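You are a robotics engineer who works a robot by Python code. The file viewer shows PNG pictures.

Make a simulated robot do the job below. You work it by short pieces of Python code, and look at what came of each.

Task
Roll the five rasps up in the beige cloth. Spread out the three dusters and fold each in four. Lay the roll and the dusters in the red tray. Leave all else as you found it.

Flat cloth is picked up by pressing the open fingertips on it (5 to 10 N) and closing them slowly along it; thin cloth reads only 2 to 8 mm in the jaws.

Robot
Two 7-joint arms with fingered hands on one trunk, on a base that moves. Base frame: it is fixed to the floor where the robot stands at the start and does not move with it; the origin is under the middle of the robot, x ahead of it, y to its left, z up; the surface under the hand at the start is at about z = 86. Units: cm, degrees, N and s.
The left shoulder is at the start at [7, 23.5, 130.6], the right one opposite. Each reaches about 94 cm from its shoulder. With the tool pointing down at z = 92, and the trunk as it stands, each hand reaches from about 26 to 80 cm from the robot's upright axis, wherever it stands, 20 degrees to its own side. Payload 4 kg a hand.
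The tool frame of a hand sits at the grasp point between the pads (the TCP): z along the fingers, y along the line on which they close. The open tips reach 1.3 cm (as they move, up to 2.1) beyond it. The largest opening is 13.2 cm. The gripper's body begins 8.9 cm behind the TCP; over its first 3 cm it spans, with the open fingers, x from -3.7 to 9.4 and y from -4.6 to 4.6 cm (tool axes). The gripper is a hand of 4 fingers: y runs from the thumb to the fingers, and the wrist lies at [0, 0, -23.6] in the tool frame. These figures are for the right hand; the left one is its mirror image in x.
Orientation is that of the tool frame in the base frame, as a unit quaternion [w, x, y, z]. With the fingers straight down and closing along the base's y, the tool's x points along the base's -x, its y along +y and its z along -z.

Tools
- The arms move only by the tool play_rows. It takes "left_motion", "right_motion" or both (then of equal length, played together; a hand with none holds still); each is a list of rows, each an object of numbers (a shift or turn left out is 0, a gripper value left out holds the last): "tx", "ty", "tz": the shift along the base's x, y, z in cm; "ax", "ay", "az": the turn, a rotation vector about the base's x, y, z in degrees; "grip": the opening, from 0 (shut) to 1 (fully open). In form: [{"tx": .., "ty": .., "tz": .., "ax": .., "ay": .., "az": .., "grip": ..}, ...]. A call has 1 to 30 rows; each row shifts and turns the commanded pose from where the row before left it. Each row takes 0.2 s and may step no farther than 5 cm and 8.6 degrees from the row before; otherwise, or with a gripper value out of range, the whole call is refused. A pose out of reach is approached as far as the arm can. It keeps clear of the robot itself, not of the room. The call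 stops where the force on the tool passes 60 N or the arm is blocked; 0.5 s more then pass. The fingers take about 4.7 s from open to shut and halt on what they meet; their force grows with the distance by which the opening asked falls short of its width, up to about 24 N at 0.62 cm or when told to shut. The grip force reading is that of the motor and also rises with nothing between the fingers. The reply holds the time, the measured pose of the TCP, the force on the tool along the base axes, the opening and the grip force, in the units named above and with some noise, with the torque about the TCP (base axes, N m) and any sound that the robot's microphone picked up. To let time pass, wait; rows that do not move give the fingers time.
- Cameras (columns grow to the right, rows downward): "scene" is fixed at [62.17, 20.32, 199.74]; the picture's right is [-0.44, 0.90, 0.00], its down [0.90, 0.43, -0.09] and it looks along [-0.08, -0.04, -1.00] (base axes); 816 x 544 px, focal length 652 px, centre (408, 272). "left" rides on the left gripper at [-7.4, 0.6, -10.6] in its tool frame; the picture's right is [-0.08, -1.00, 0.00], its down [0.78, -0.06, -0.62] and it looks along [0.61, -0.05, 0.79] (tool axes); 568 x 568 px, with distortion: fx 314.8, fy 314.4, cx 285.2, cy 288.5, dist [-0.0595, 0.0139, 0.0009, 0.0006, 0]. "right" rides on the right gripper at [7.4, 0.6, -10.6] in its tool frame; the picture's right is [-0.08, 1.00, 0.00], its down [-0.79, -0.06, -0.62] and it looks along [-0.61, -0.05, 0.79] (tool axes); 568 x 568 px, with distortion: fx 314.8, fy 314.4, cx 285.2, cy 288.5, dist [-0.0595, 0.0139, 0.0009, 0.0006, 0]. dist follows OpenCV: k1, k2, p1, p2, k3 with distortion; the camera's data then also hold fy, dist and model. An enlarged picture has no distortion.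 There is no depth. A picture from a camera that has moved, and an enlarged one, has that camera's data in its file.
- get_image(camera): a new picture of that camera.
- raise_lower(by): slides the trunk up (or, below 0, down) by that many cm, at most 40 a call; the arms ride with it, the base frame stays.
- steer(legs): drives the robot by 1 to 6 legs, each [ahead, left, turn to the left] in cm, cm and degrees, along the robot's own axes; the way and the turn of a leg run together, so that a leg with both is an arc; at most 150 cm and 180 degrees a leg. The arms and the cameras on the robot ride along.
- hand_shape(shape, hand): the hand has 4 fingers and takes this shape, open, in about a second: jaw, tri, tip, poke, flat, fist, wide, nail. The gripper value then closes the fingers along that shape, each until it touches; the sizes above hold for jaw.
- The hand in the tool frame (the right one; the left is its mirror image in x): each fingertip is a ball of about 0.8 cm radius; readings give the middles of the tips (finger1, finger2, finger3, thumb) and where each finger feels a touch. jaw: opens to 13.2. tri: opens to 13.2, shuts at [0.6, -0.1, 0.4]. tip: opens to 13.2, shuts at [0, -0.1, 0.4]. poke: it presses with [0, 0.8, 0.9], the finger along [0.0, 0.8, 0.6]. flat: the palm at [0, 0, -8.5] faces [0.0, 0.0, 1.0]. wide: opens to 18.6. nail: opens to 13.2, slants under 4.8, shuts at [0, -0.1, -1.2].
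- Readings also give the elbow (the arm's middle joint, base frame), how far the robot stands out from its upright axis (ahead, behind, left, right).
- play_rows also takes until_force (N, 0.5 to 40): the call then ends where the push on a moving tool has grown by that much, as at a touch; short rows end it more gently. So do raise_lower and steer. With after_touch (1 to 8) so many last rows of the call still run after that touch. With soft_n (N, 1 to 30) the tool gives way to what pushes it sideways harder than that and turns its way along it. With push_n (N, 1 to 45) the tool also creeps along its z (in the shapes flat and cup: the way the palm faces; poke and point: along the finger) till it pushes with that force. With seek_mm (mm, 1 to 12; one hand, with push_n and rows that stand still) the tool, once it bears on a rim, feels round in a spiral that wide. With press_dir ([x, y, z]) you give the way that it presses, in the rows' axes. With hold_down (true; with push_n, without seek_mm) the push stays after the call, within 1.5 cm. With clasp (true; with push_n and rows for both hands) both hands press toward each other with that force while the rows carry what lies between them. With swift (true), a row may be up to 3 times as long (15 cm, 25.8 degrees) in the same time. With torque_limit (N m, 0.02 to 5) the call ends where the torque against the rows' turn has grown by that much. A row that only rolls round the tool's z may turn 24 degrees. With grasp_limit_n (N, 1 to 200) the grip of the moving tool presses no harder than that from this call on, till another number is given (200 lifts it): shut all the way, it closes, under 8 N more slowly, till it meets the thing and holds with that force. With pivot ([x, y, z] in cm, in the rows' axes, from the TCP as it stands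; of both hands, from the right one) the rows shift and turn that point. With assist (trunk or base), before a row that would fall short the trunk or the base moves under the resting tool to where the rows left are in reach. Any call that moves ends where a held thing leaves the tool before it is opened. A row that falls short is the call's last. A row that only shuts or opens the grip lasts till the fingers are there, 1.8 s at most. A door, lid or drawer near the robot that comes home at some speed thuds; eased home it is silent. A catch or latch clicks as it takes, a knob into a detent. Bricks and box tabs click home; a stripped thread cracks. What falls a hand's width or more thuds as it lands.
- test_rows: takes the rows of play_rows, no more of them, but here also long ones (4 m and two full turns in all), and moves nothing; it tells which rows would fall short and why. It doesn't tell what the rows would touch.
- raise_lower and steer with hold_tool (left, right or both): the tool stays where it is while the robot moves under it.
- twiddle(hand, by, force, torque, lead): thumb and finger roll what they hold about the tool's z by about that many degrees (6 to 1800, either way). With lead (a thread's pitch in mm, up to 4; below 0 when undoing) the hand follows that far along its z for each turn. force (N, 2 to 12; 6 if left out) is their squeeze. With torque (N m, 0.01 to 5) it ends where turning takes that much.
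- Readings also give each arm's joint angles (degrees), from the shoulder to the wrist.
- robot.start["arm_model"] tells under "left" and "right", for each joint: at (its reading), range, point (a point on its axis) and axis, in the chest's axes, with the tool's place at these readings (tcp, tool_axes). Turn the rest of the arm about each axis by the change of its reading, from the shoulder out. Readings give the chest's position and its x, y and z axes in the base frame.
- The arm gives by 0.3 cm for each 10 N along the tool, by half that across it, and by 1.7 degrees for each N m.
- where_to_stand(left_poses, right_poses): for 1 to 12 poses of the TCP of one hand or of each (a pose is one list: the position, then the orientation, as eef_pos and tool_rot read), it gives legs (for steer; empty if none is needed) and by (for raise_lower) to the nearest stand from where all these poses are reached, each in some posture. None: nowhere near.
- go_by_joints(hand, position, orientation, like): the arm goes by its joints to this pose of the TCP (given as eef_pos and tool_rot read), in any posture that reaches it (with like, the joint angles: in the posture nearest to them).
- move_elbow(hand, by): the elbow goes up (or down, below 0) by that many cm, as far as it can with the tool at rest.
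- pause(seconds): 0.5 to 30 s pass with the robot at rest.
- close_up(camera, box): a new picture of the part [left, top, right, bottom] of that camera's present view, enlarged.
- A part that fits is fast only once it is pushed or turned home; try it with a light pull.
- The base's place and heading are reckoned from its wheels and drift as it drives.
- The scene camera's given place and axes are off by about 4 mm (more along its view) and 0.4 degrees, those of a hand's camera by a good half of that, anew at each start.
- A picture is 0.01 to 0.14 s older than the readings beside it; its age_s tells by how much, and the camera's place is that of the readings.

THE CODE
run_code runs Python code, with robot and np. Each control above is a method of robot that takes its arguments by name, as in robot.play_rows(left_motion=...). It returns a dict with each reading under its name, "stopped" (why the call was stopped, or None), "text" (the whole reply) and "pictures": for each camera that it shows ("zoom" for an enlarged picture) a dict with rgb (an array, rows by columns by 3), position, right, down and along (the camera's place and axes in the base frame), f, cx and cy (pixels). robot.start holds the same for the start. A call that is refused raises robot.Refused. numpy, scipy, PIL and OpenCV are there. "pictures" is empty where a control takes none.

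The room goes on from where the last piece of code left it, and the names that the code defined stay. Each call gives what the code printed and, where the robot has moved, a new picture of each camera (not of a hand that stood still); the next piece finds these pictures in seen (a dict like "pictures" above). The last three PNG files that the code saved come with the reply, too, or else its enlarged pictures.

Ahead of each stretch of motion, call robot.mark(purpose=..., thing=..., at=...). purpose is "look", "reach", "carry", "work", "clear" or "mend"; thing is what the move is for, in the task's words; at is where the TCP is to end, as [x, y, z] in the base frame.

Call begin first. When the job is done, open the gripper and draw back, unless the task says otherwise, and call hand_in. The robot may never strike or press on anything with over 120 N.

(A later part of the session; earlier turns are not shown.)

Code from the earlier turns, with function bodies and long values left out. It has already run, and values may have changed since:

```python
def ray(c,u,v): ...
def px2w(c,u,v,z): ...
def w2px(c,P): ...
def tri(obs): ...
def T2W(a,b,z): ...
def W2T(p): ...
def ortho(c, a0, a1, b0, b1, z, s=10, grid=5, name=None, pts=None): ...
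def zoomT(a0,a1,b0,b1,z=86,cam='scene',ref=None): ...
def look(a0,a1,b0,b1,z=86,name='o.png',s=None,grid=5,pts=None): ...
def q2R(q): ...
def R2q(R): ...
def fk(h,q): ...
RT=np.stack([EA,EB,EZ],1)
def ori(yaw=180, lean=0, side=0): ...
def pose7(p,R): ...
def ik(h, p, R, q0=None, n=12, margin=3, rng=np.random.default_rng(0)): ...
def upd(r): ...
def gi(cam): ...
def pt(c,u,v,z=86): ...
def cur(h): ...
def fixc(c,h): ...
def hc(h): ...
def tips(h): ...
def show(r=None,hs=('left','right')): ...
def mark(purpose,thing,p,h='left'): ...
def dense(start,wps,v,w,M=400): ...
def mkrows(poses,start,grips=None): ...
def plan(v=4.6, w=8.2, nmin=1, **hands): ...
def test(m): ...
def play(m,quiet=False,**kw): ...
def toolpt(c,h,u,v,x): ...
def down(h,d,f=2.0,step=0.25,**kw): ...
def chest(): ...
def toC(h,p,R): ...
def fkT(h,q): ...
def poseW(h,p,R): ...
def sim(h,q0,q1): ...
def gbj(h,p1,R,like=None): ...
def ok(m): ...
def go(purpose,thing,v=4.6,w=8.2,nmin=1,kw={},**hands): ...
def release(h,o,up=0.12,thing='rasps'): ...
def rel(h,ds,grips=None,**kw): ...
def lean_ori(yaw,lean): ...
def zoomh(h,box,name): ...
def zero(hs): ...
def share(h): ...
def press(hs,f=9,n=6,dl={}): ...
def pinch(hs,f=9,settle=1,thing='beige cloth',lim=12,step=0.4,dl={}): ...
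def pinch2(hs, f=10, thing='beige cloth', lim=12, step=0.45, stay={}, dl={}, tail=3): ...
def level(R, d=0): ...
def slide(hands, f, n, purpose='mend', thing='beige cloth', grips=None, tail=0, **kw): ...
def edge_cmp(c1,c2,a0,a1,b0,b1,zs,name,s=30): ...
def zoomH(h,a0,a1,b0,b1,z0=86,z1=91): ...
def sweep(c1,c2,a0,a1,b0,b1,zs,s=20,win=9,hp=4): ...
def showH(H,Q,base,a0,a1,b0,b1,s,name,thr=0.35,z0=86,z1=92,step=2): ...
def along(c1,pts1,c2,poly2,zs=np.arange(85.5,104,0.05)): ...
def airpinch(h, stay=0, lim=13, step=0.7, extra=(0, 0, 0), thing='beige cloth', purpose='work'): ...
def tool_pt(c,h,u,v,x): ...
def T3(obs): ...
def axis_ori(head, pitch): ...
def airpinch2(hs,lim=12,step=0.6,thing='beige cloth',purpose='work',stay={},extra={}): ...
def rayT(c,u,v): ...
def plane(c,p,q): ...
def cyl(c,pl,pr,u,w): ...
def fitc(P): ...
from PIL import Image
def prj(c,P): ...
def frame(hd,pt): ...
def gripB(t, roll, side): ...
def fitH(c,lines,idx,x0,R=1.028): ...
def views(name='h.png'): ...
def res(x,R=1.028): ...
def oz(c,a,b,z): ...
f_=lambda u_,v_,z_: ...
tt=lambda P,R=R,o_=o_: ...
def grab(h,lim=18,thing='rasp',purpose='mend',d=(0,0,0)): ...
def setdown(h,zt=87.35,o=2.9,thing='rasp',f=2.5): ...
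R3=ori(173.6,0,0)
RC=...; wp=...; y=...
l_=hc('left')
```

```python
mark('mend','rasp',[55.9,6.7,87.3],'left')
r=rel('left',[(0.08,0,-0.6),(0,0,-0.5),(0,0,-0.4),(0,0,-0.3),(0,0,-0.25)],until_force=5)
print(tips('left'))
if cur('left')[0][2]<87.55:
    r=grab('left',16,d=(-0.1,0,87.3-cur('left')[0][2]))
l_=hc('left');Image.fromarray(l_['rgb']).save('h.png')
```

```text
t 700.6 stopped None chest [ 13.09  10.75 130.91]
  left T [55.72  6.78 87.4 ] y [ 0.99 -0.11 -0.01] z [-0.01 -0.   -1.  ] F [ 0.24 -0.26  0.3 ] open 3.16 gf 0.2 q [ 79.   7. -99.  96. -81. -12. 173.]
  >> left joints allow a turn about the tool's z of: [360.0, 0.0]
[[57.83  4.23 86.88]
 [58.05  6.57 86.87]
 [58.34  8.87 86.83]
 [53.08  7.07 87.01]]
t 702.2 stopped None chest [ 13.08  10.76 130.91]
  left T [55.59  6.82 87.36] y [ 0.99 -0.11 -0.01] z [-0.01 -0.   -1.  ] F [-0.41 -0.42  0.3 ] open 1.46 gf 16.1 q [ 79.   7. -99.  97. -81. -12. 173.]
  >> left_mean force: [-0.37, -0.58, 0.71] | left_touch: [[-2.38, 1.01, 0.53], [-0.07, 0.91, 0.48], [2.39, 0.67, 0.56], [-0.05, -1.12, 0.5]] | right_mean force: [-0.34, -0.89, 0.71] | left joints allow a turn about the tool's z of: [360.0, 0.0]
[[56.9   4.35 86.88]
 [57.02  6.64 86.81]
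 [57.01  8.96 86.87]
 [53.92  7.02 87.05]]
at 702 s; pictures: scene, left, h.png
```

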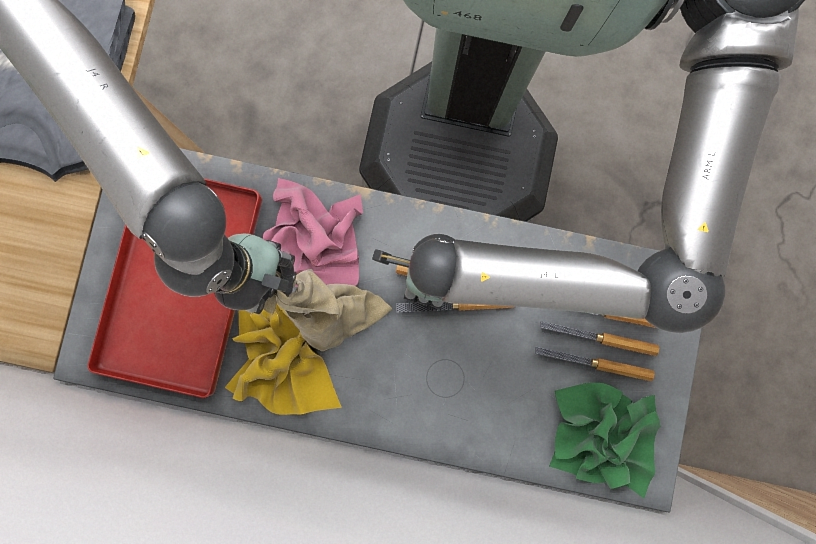

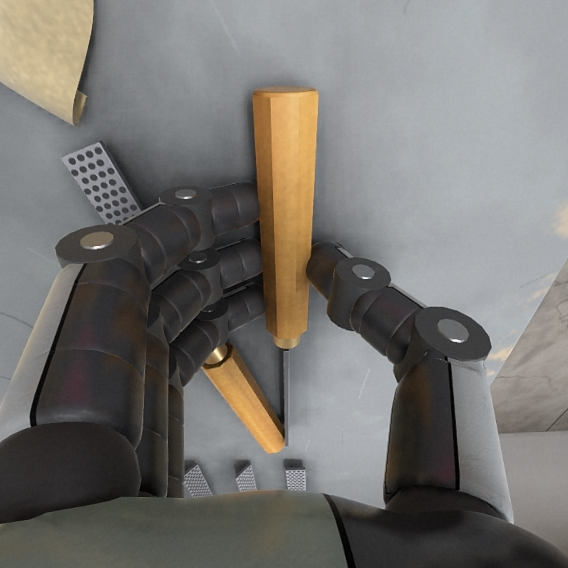

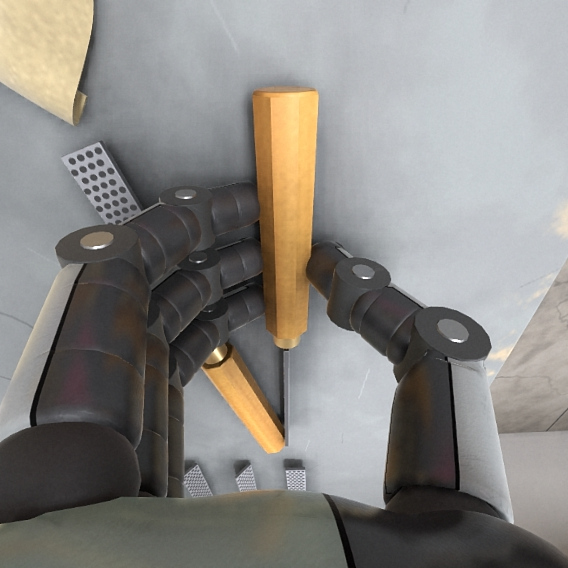

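```python
R4=ori(175.8,0,0)
r=go('mend','rasp',v=4.0,w=8.0,left=[((55.4,7.0,90.2),ori(351,0,0),None),((54.0,24.0,92.8),ori(262,0,0),None),((50.8,39.5,92.0),ori(184,0,0),None),((50.45,41.3,90.3),R4,None),((50.45,41.3,88.0),R4,None)])
print(tips('left'))
assert r['left_opening']>1.0 and not r['stopped']
r=setdown('left',87.35,o=2.8)
c,o=look(44,70,-4,52,z=87,name='o.png',grid=2)
```

```text
t 708.6 stopped None chest [ 13.04  10.95 130.75]
  left T [50.53 41.28 87.96] y [-1.    0.08  0.  ] z [-0. -0. -1.] F [-0.44 -0.1  -0.7 ] open 1.5 gf 16.0 q [  98.   64. -125.  126.  -65.  -12.  -37.]
  >> left_touch: [[-2.27, 0.98, 0.5], [-0.04, 0.88, 0.5], [2.27, 0.7, 0.55], [0.09, -1.18, 0.29]] | left joints allow a turn about the tool's z of: [130.0, -210.0]
[[49.14 43.71 87.49]
 [49.09 41.42 87.43]
 [49.16 39.11 87.49]
 [52.2  41.13 87.63]]
t 709.7 stopped None chest [ 13.03  10.95 130.76]
  left T [50.5  41.3  87.36] y [-1.    0.08  0.  ] z [-0. -0. -1.] F [ 0.27 -0.17  0.4 ] open 1.5 gf 15.6 q [  97.   64. -125.  125.  -64.  -13.  -38.]
  >> left_touch: [[-2.25, 1.02, 0.46], [0.01, 0.94, 0.46], [2.18, 0.74, 0.52], [-0.01, -1.11, 0.44]] | left joints allow a turn about the tool's z of: [130.0, -210.0]
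t 711.4 stopped None chest [ 13.03  10.93 130.75]
  left T [50.5  41.3  87.33] y [-1.    0.08  0.01] z [-0.01 -0.   -1.  ] F [-0.12 -0.07  1.7 ] open 3.38 gf 13.7 q [  97.   64. -125.  125.  -64.  -13.  -38.]
  >> left_touch: [[-2.51, 2.32, 1.4], -, [2.13, 2.4, 1.48], [-0.31, -2.93, 1.38]] | left joints allow a turn about the tool's z of: [130.0, -210.0]
at 711 s; pictures: scene, left, o.png
```

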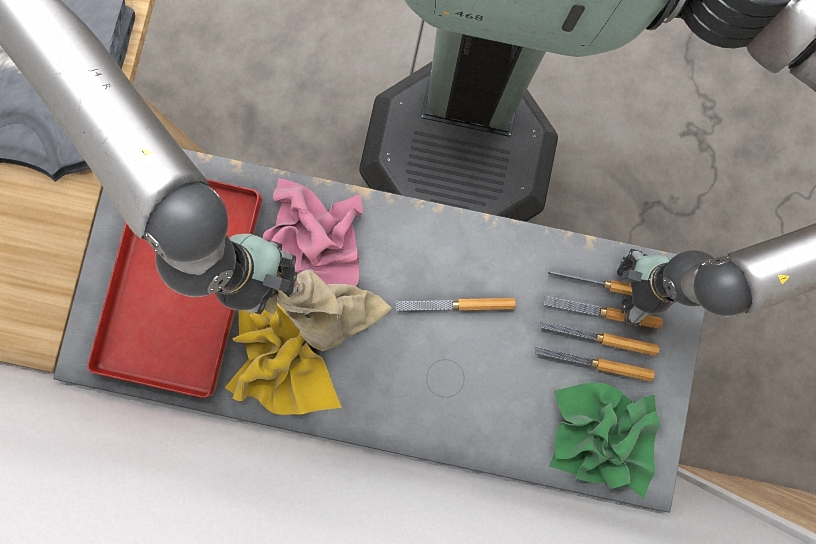

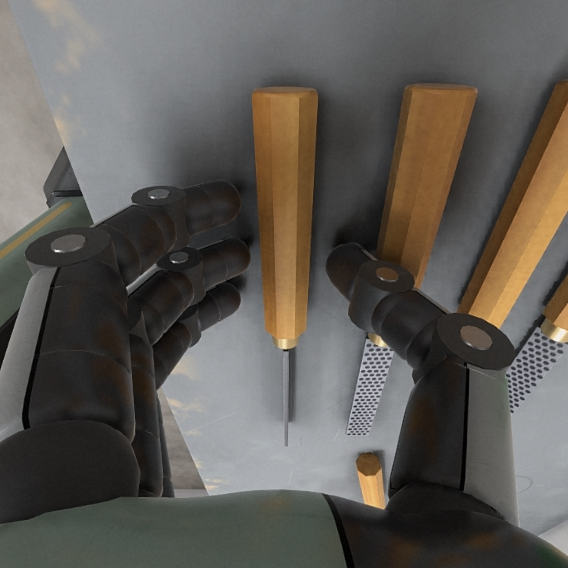

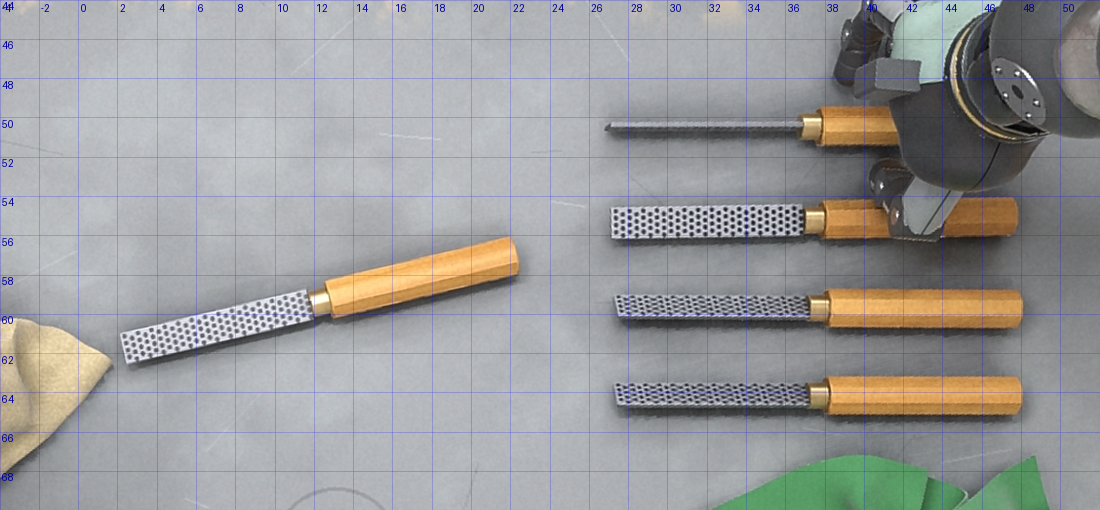

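```python
RD=ori(193.2,0,0)
r=go('mend','rasp',v=4.4,left=[((50.5,41.1,90.8),R4,3.2),((56.5,22.0,92.0),ori(189,0,0),3.2),((58.5,15.7,90.3),RD,3.2),((58.5,15.7,87.42),RD,3.2)])
print(tips('left'))
l_=hc('left');Image.fromarray(l_['rgb']).save('h.png')
```

```text
t 712.1 stopped stopped in row 2 (left hand): the held thing left the tool; the commanded pose is now the measured one chest [ 12.99  10.93 130.75]
  left T [50.52 41.14 89.03] y [-1.    0.07  0.  ] z [-0. -0. -1.] F [0.05 0.19 0.  ] open 3.21 gf 0.1 q [  99.   65. -124.  127.  -67.  -12.  -36.]
  >> left joints allow a turn about the tool's z of: [140.0, -210.0] | stopped in row 2 (left hand): the held thing left the tool; the commanded pose is now the measured one
[[48.3  43.61 88.51]
 [48.11 41.31 88.54]
 [47.93 39.02 88.58]
 [53.12 40.95 88.66]]
at 712 s; pictures: scene, left, h.png
```

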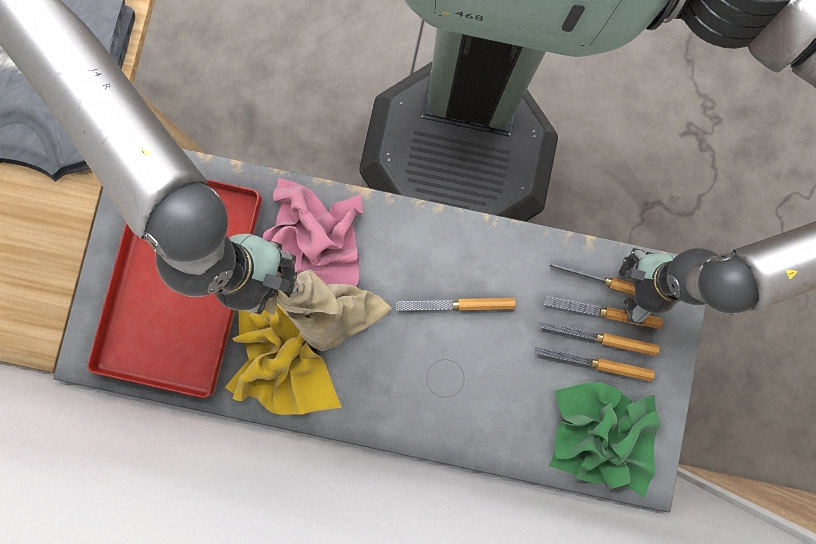

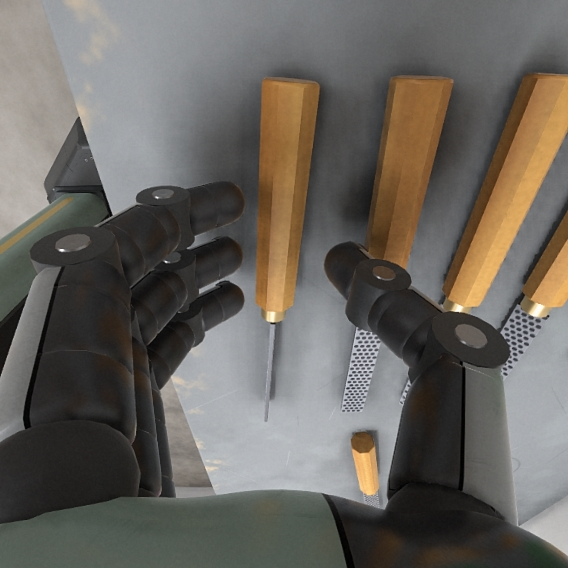

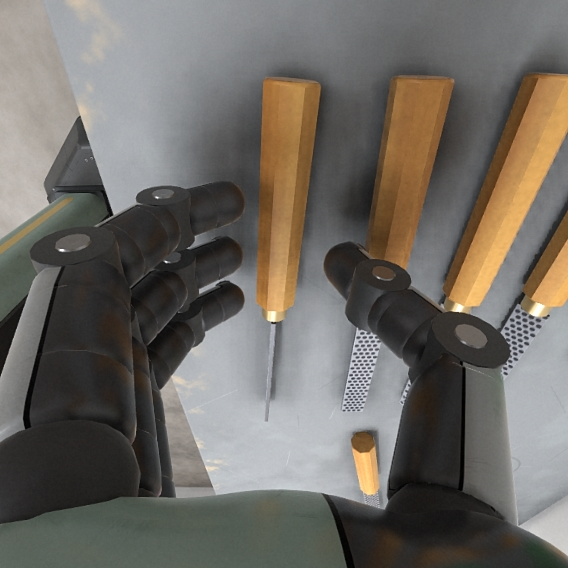

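```python
r=go('mend','rasp',v=4.4,left=[((50.7,40.0,91.2),R4,3.2),((56.5,22.0,92.0),ori(189,0,0),3.2),((58.5,15.7,90.3),RD,3.2),((58.5,15.7,87.45),RD,3.2)])
print(tips('left'))
l_=hc('left');Image.fromarray(l_['rgb']).save('h.png')
```

```text
t 715.4 stopped None chest [ 13.09  10.81 130.7 ]
  left T [58.5  15.7  87.47] y [-0.97 -0.23 -0.  ] z [ 0.  0. -1.] F [-0.32 -0.03  0.1 ] open 3.3 gf 0.2 q [  91.   18. -113.  104.  -68.   -5.    8.]
  >> left joints allow a turn about the tool's z of: [190.0, -170.0]
[[55.65 17.4  86.95]
 [56.15 15.16 86.98]
 [56.65 12.91 87.  ]
 [60.95 16.25 87.18]]
at 715 s; pictures: scene, left, h.png
```

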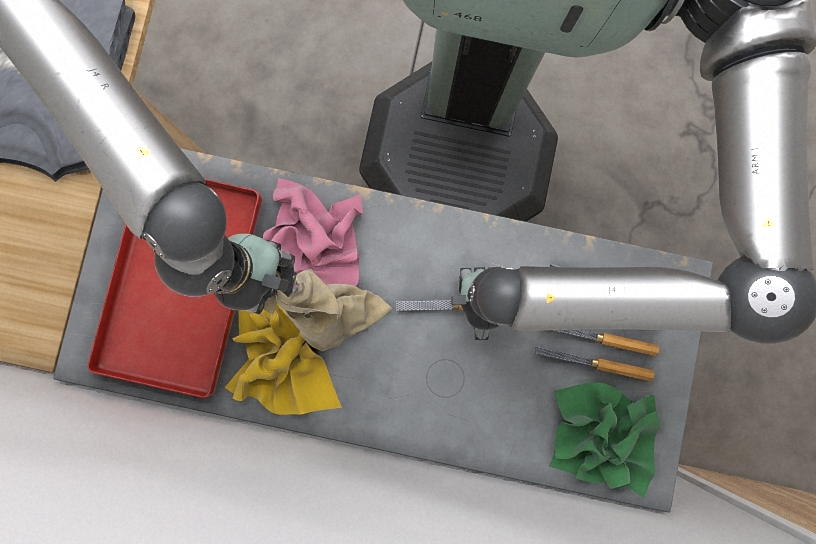

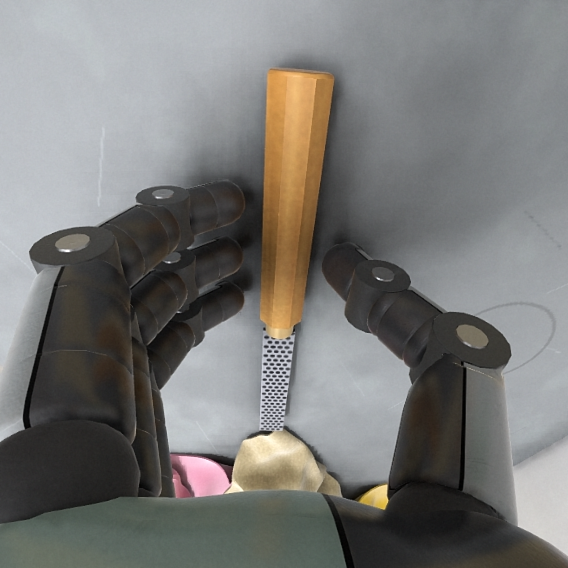

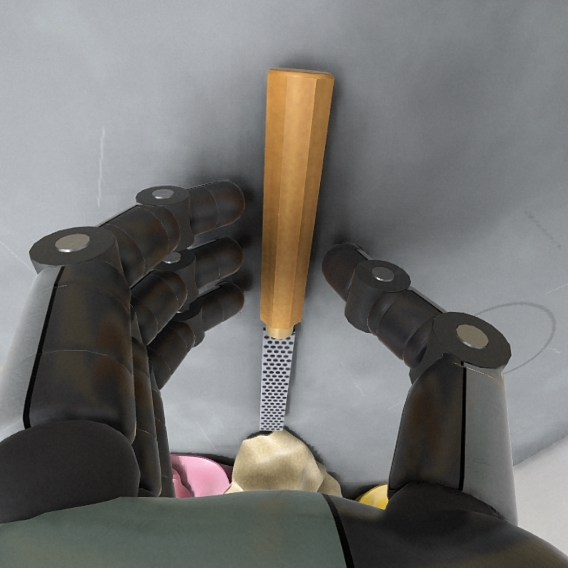

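```python
r=grab('left',16,d=(0.03,0,-0.04))
assert r['left_opening']>1.1
R5=ori(178,0,0)
r=go('mend','rasp',v=4.0,w=8.0,left=[((58.2,16.5,90.2),RD,None),((50.0,30.0,91.8),ori(183,0,0),None),((45.7,41.2,90.6),R5,None),((45.7,41.2,88.1),R5,None)])
print(tips('left'))
assert r['left_opening']>1.0 and not r['stopped']
r=down('left',0.6,f=2.5,step=0.3)
r=release('left',2.8,up=0.12,thing='rasp')
c,o=look(42,87,-30,55,name='o.png')
```

```text
t 717.7 stopped None chest [ 13.1   10.79 130.69]
  left T [58.59 15.74 87.38] y [-0.97 -0.23 -0.  ] z [ 0.  0. -1.] F [-0.46 -0.2  -0.2 ] open 1.53 gf 16.2 q [  91.   18. -113.  104.  -68.   -5.    8.]
  >> left_mean force: [-0.21, -0.26, -0.15] | left_touch: [[-2.3, 0.77, 0.52], [0.05, 0.83, 0.51], [2.31, 0.94, 0.5], [0.01, -0.95, 0.3]] | right_mean force: [-0.48, -0.62, 0.62] | left joints allow a turn about the tool's z of: [190.0, -170.0]
[[56.72 17.73 86.9 ]
 [57.16 15.38 86.85]
 [57.61 13.17 86.86]
 [60.28 16.1  87.1 ]]
t 721.0 stopped None chest [ 13.01  10.95 130.97]
  left T [45.67 41.14 88.14] y [-1.    0.03  0.  ] z [-0. -0. -1.] F [-0.29  0.07 -1.  ] open 1.55 gf 16.3 q [  95.   70. -124.  134.  -67.  -18.  -32.]
  >> left_touch: [[-2.35, 0.85, 0.4], [-0.02, 0.85, 0.52], [2.23, 0.91, 0.53], [0.09, -1.04, 0.25]] | left joints allow a turn about the tool's z of: [140.0, -200.0]
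[[44.39 43.55 87.66]
 [44.28 41.19 87.66]
 [44.05 38.92 87.64]
 [47.39 41.04 87.85]]
t 721.8 stopped None chest [ 13.01  10.96 130.97]
  left T [45.63 41.13 87.54] y [-1.    0.03  0.  ] z [-0. -0. -1.] F [-0.09 -0.39 -0.8 ] open 1.55 gf 15.8 q [  94.   69. -124.  133.  -66.  -18.  -33.]
  >> left_touch: [[-2.29, 0.89, 0.42], [0.04, 0.92, 0.47], [2.29, 0.85, 0.59], [-0.03, -0.96, 0.33]] | left joints allow a turn about the tool's z of: [140.0, -200.0]
t 723.1 stopped None chest [ 13.    10.95 130.97]
  left T [45.64 41.16 87.68] y [-1.    0.03  0.  ] z [-0. -0. -1.] F [-0.44 -0.1  -0.3 ] open 2.79 gf 0.0 q [  94.   70. -124.  133.  -67.  -18.  -33.]
  >> left joints allow a turn about the tool's z of: [140.0, -200.0]
at 723 s; pictures: scene, left, o.png
```

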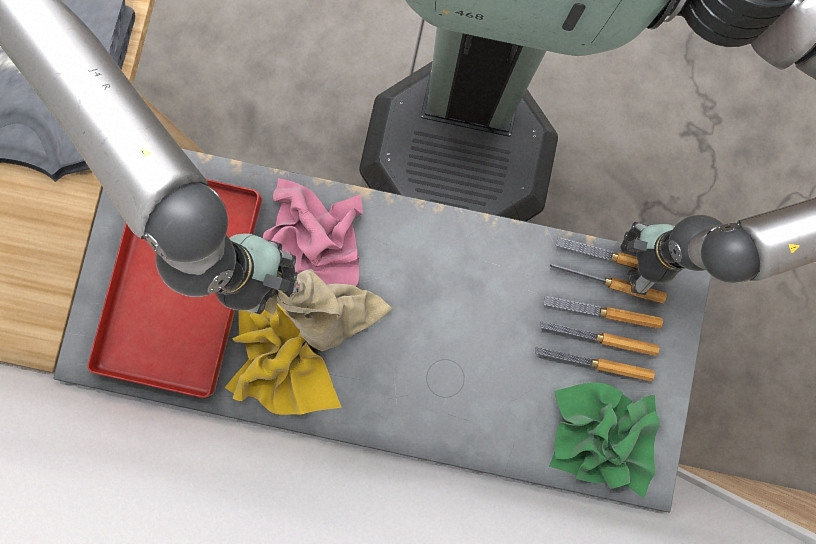

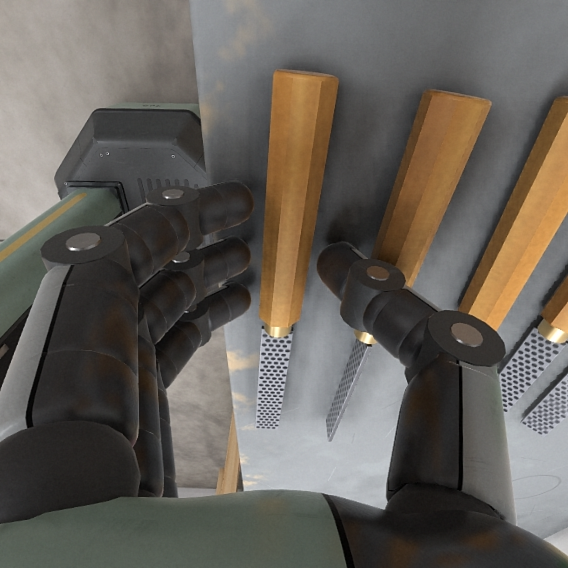

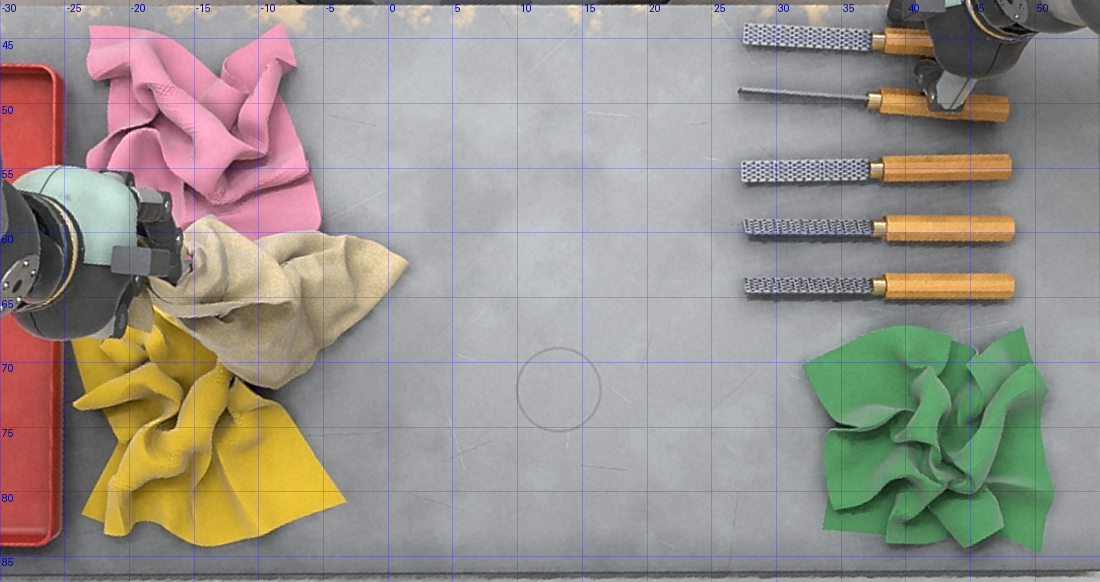

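```python
RR=ori(180,10,25);RL=ori(180,0,-35)
r=go('mend','beige cloth',v=4.0,right=[((63.0,-11.0,120.0),ori(178,5,16),None),((63.0,2.0,127.0),RR,None)],left=[((45.8,41.0,91.5),R5,2.8),((55.0,34.0,99.0),ori(180,0,-20),5),((62.0,29.0,102.0),RL,5)])
l_,r_=views()
```

```text
t 726.0 stopped None chest [ 13.02  10.97 130.78]
  right T [ 63.     1.82 126.95] y [-0.98  0.04 -0.17] z [ 0.17  0.42 -0.89] F [-0.6  -0.78  0.6 ] open 0.0 gf 20.1 q [ 134.   42. -103.  112.  -63.   33.   -6.]
  left T [ 62.07  29.04 101.96] y [-1.  0. -0.] z [ 0.   -0.57 -0.82] F [-0.21 -0.46 -0.2 ] open 4.95 gf 0.1 q [ 101.   64. -108.  112.  -53.   24.  -37.]
  >> left joints allow a turn about the tool's z of: [140.0, -210.0] | right joints allow a turn about the tool's z of: [180.0, -170.0]
at 726 s; pictures: scene, right, left, h.png
```

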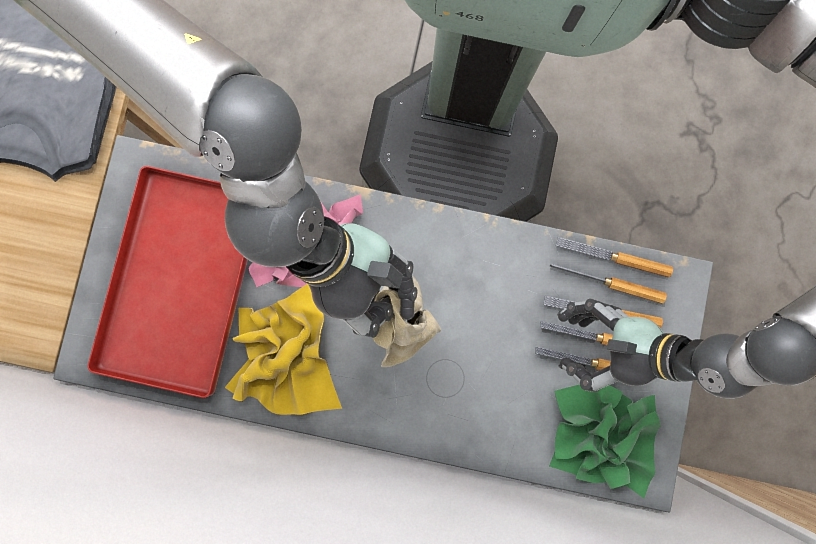

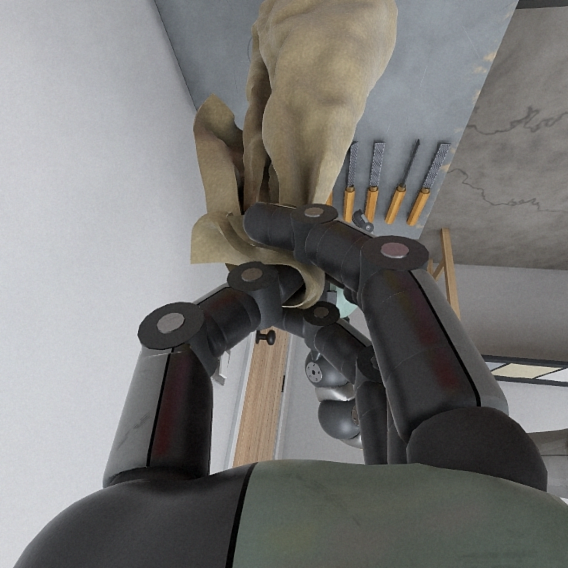

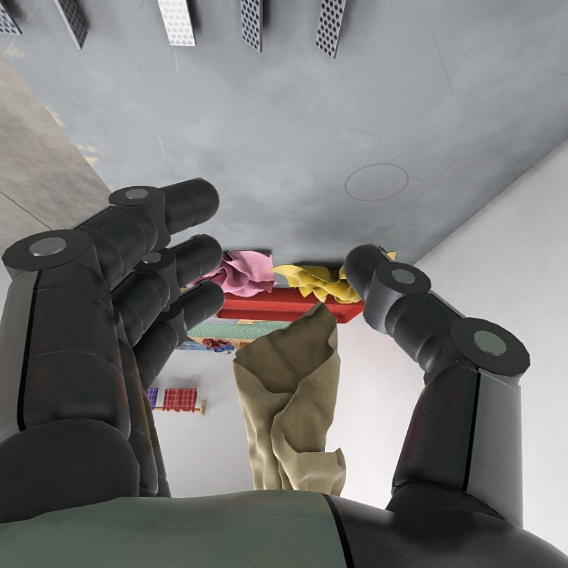

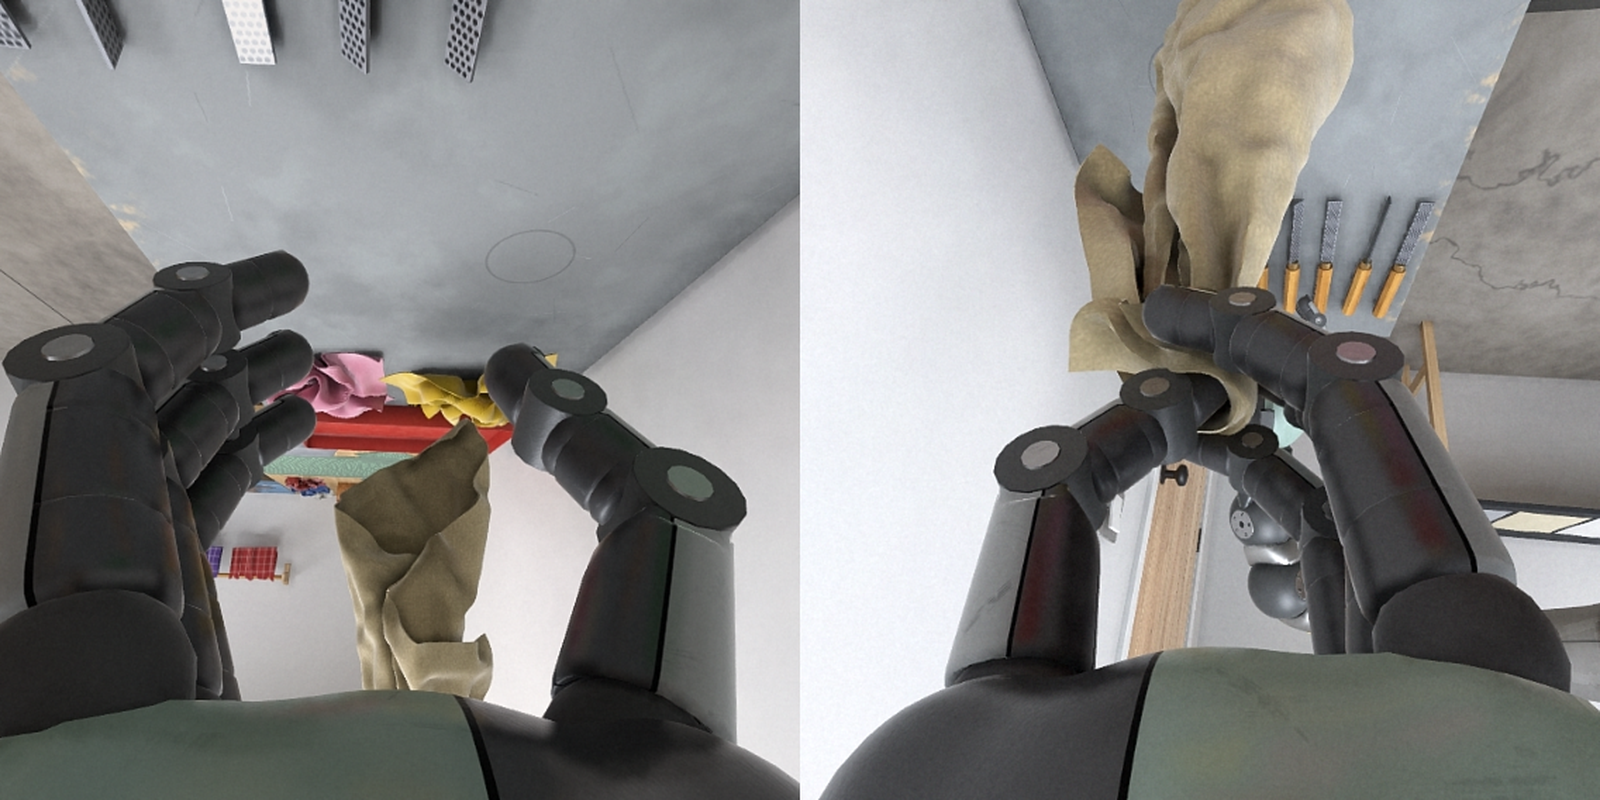

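```python
z1=zoomh('left',[190,290,400,500],'z1.png');Image.fromarray(z1['rgb'][::-1,::-1]).resize((900,900),Image.LANCZOS).save('z1.png')
z2=zoomh('right',[160,0,440,280],'z2.png');Image.fromarray(z2['rgb'][::-1,::-1]).resize((900,900),Image.LANCZOS).save('z2.png')
z3=zoomh('scene',[340,270,460,390],'z3.png')
for uv in [(322,303),(234,358),(274,420),(343,450)]:
    o,d=ray(l_,*uv);o=W2T(o);d=RT.T@d;t=(3-o[1])/d[1];print(uv,o+d*t)
```

```text
(322, 303) [68.13  3.   96.32]
(234, 358) [ 57.7    3.   103.62]
(274, 420) [ 62.75   3.   110.32]
(343, 450) [ 70.65   3.   113.27]
at 732 s; pictures: z1.png, z2.png, z3.png
```

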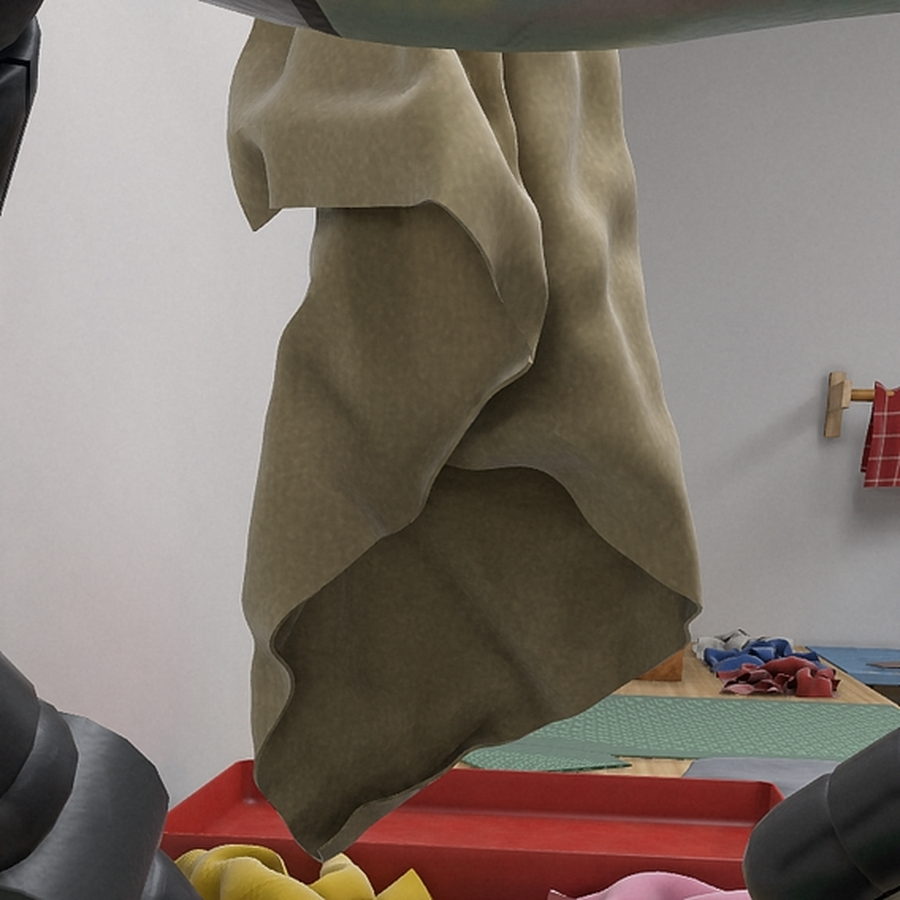

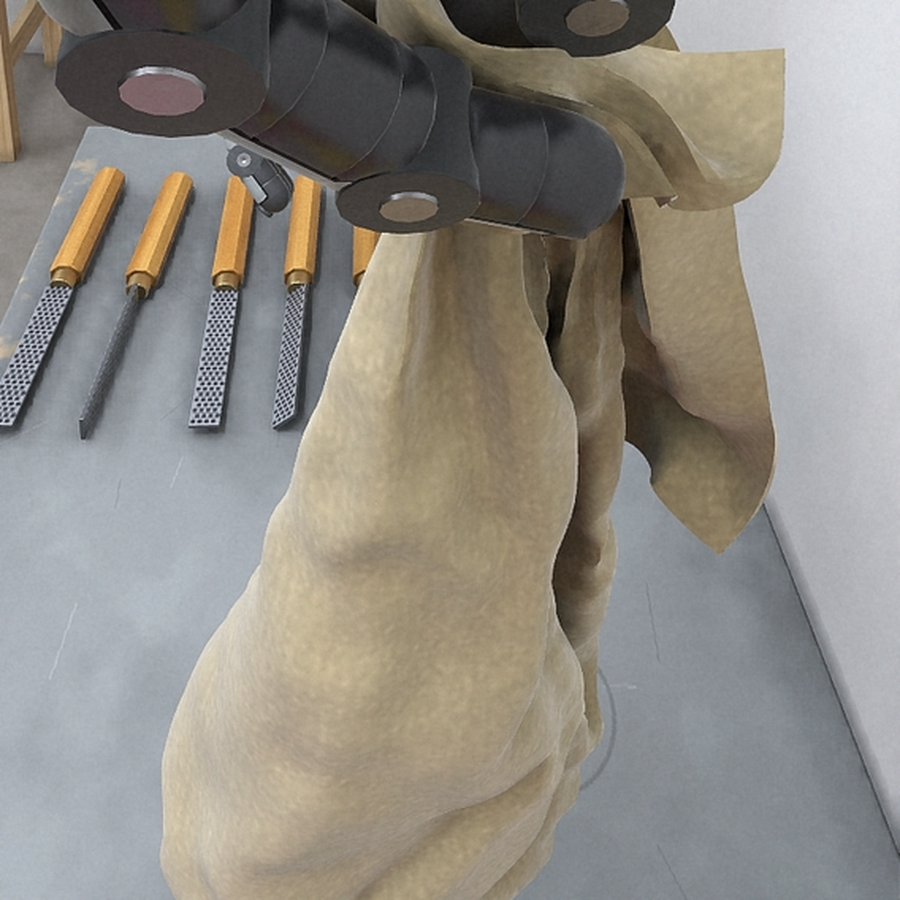

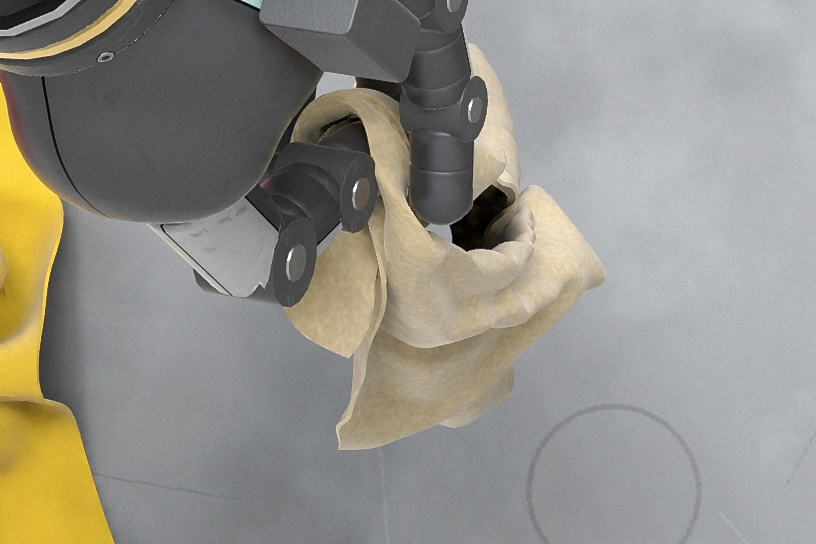

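```python
RL=ori(180,0,-8)
r=go('mend','beige cloth',v=3.6,right=[((66.5,19.0,123.0),ori(180,10,25),None),((67.0,19.5,116.5),ori(180,8,22),None),((65.0,12.0,110.0),ori(178,5,18),None),((62.0,3.0,101.5),ori(175,0,14),None),((60.0,-3.0,95.0),ori(172,0,12),None)],
     left=[((66.0,38.0,102.0),ori(180,0,-25),5),((70.0,36.0,99.0),ori(170,0,-15),4)])
c,o=look(50,84,-8,34,name='o.png',grid=2)
l_,r_=views()
```

```text
t 737.0 stopped None chest [ 13.1   10.99 130.76]
  right T [59.99 -2.97 94.99] y [-0.99  0.13  0.03] z [-0.    0.21 -0.98] F [-0.46 -0.61  0.7 ] open 0.0 gf 19.9 q [ 108.   36. -123.  115.  -52.    7.   -6.]
  left T [69.97 36.   98.96] y [-0.99  0.16 -0.04] z [ 0.   -0.26 -0.97] F [-0.46  0.21 -0.2 ] open 4.0 gf 0.0 q [ 105.   48. -116.   92.  -65.   20.  -54.]
  >> left joints allow a turn about the tool's z of: [130.0, -230.0] | right joints allow a turn about the tool's z of: [180.0, -170.0]
at 737 s; pictures: scene, right, left, o.png, h.png
```

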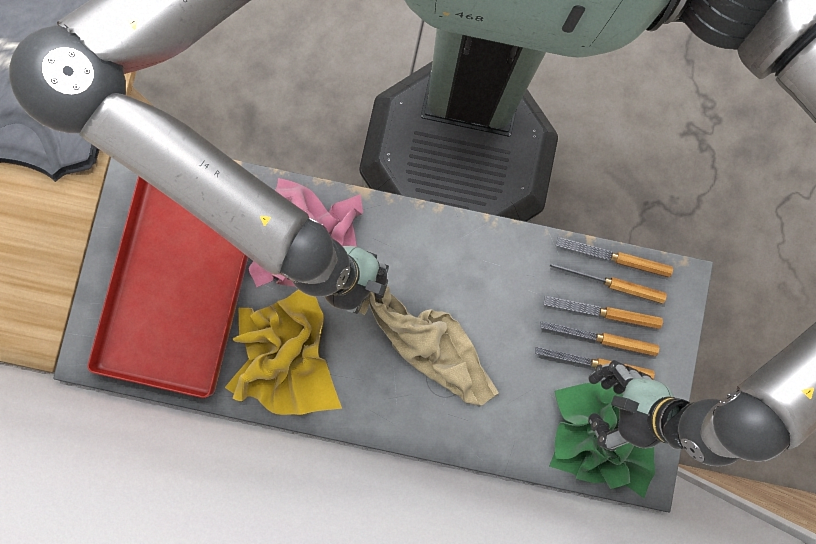

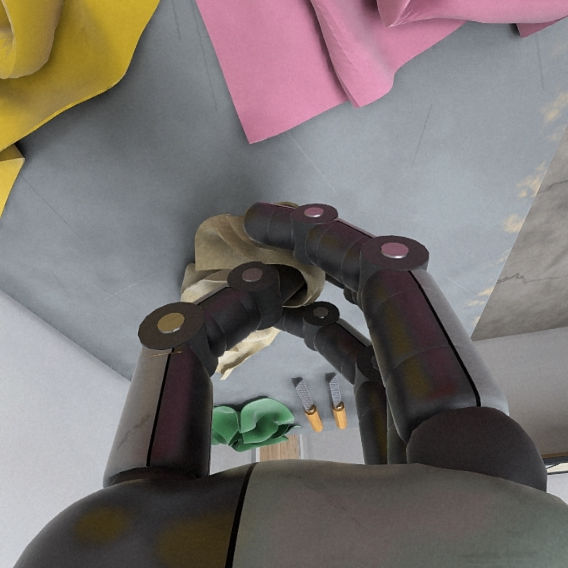

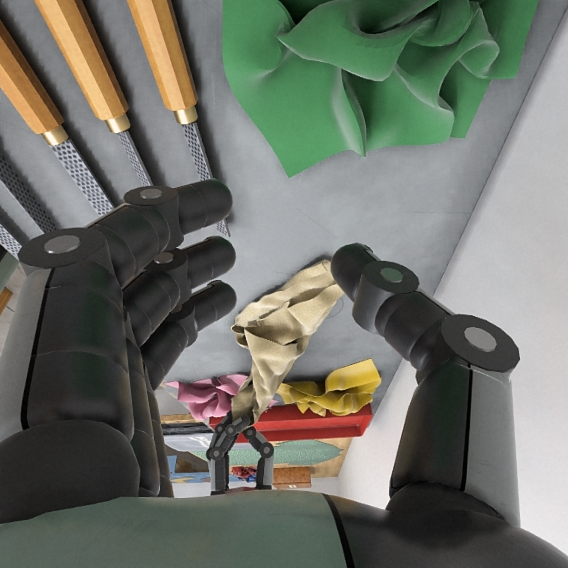

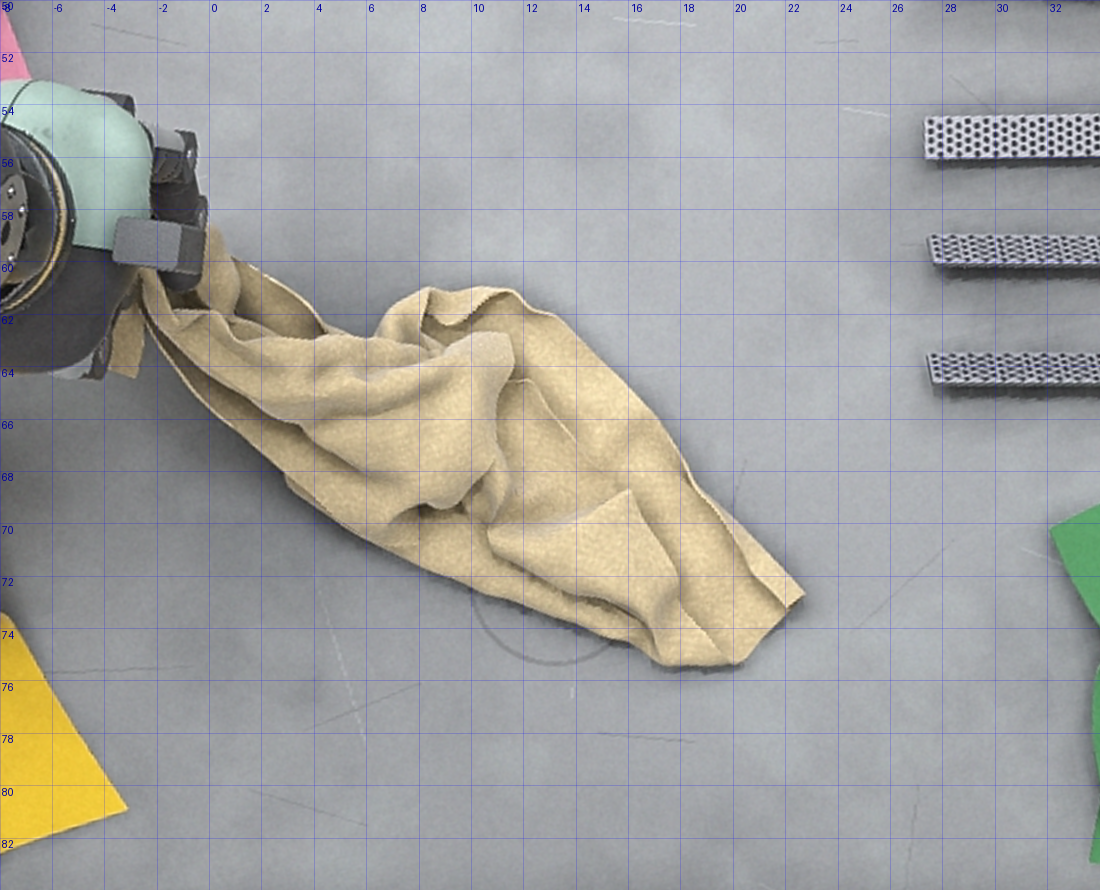

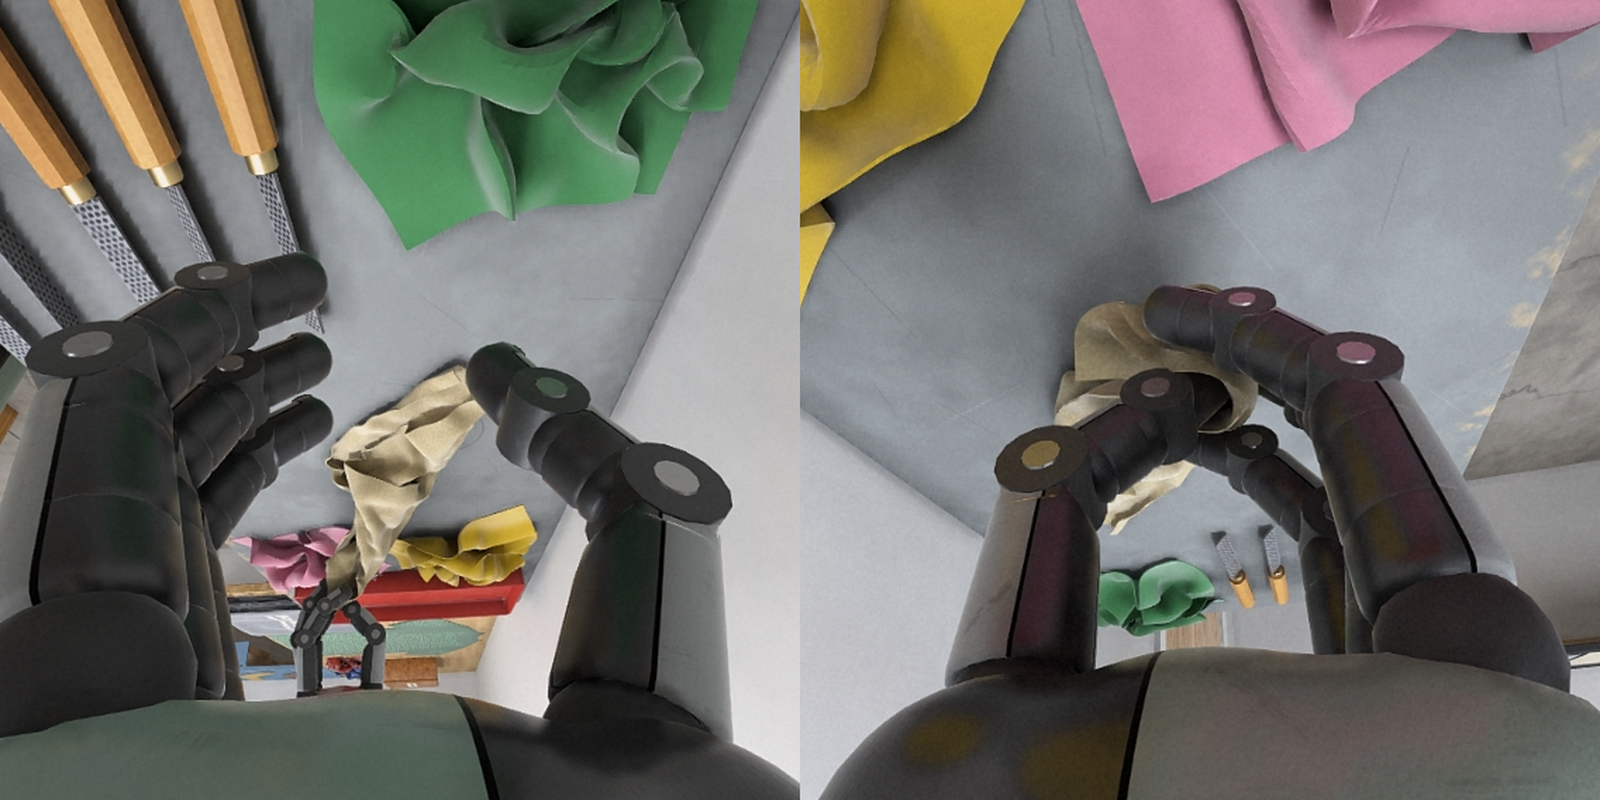

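```python
c,o=look(64,78,10,26,name='o.png',grid=1)
z1=zoomh('left',[220,240,360,380],'z1.png')
```

```text
at 737 s; pictures: o.png, z1.png
```

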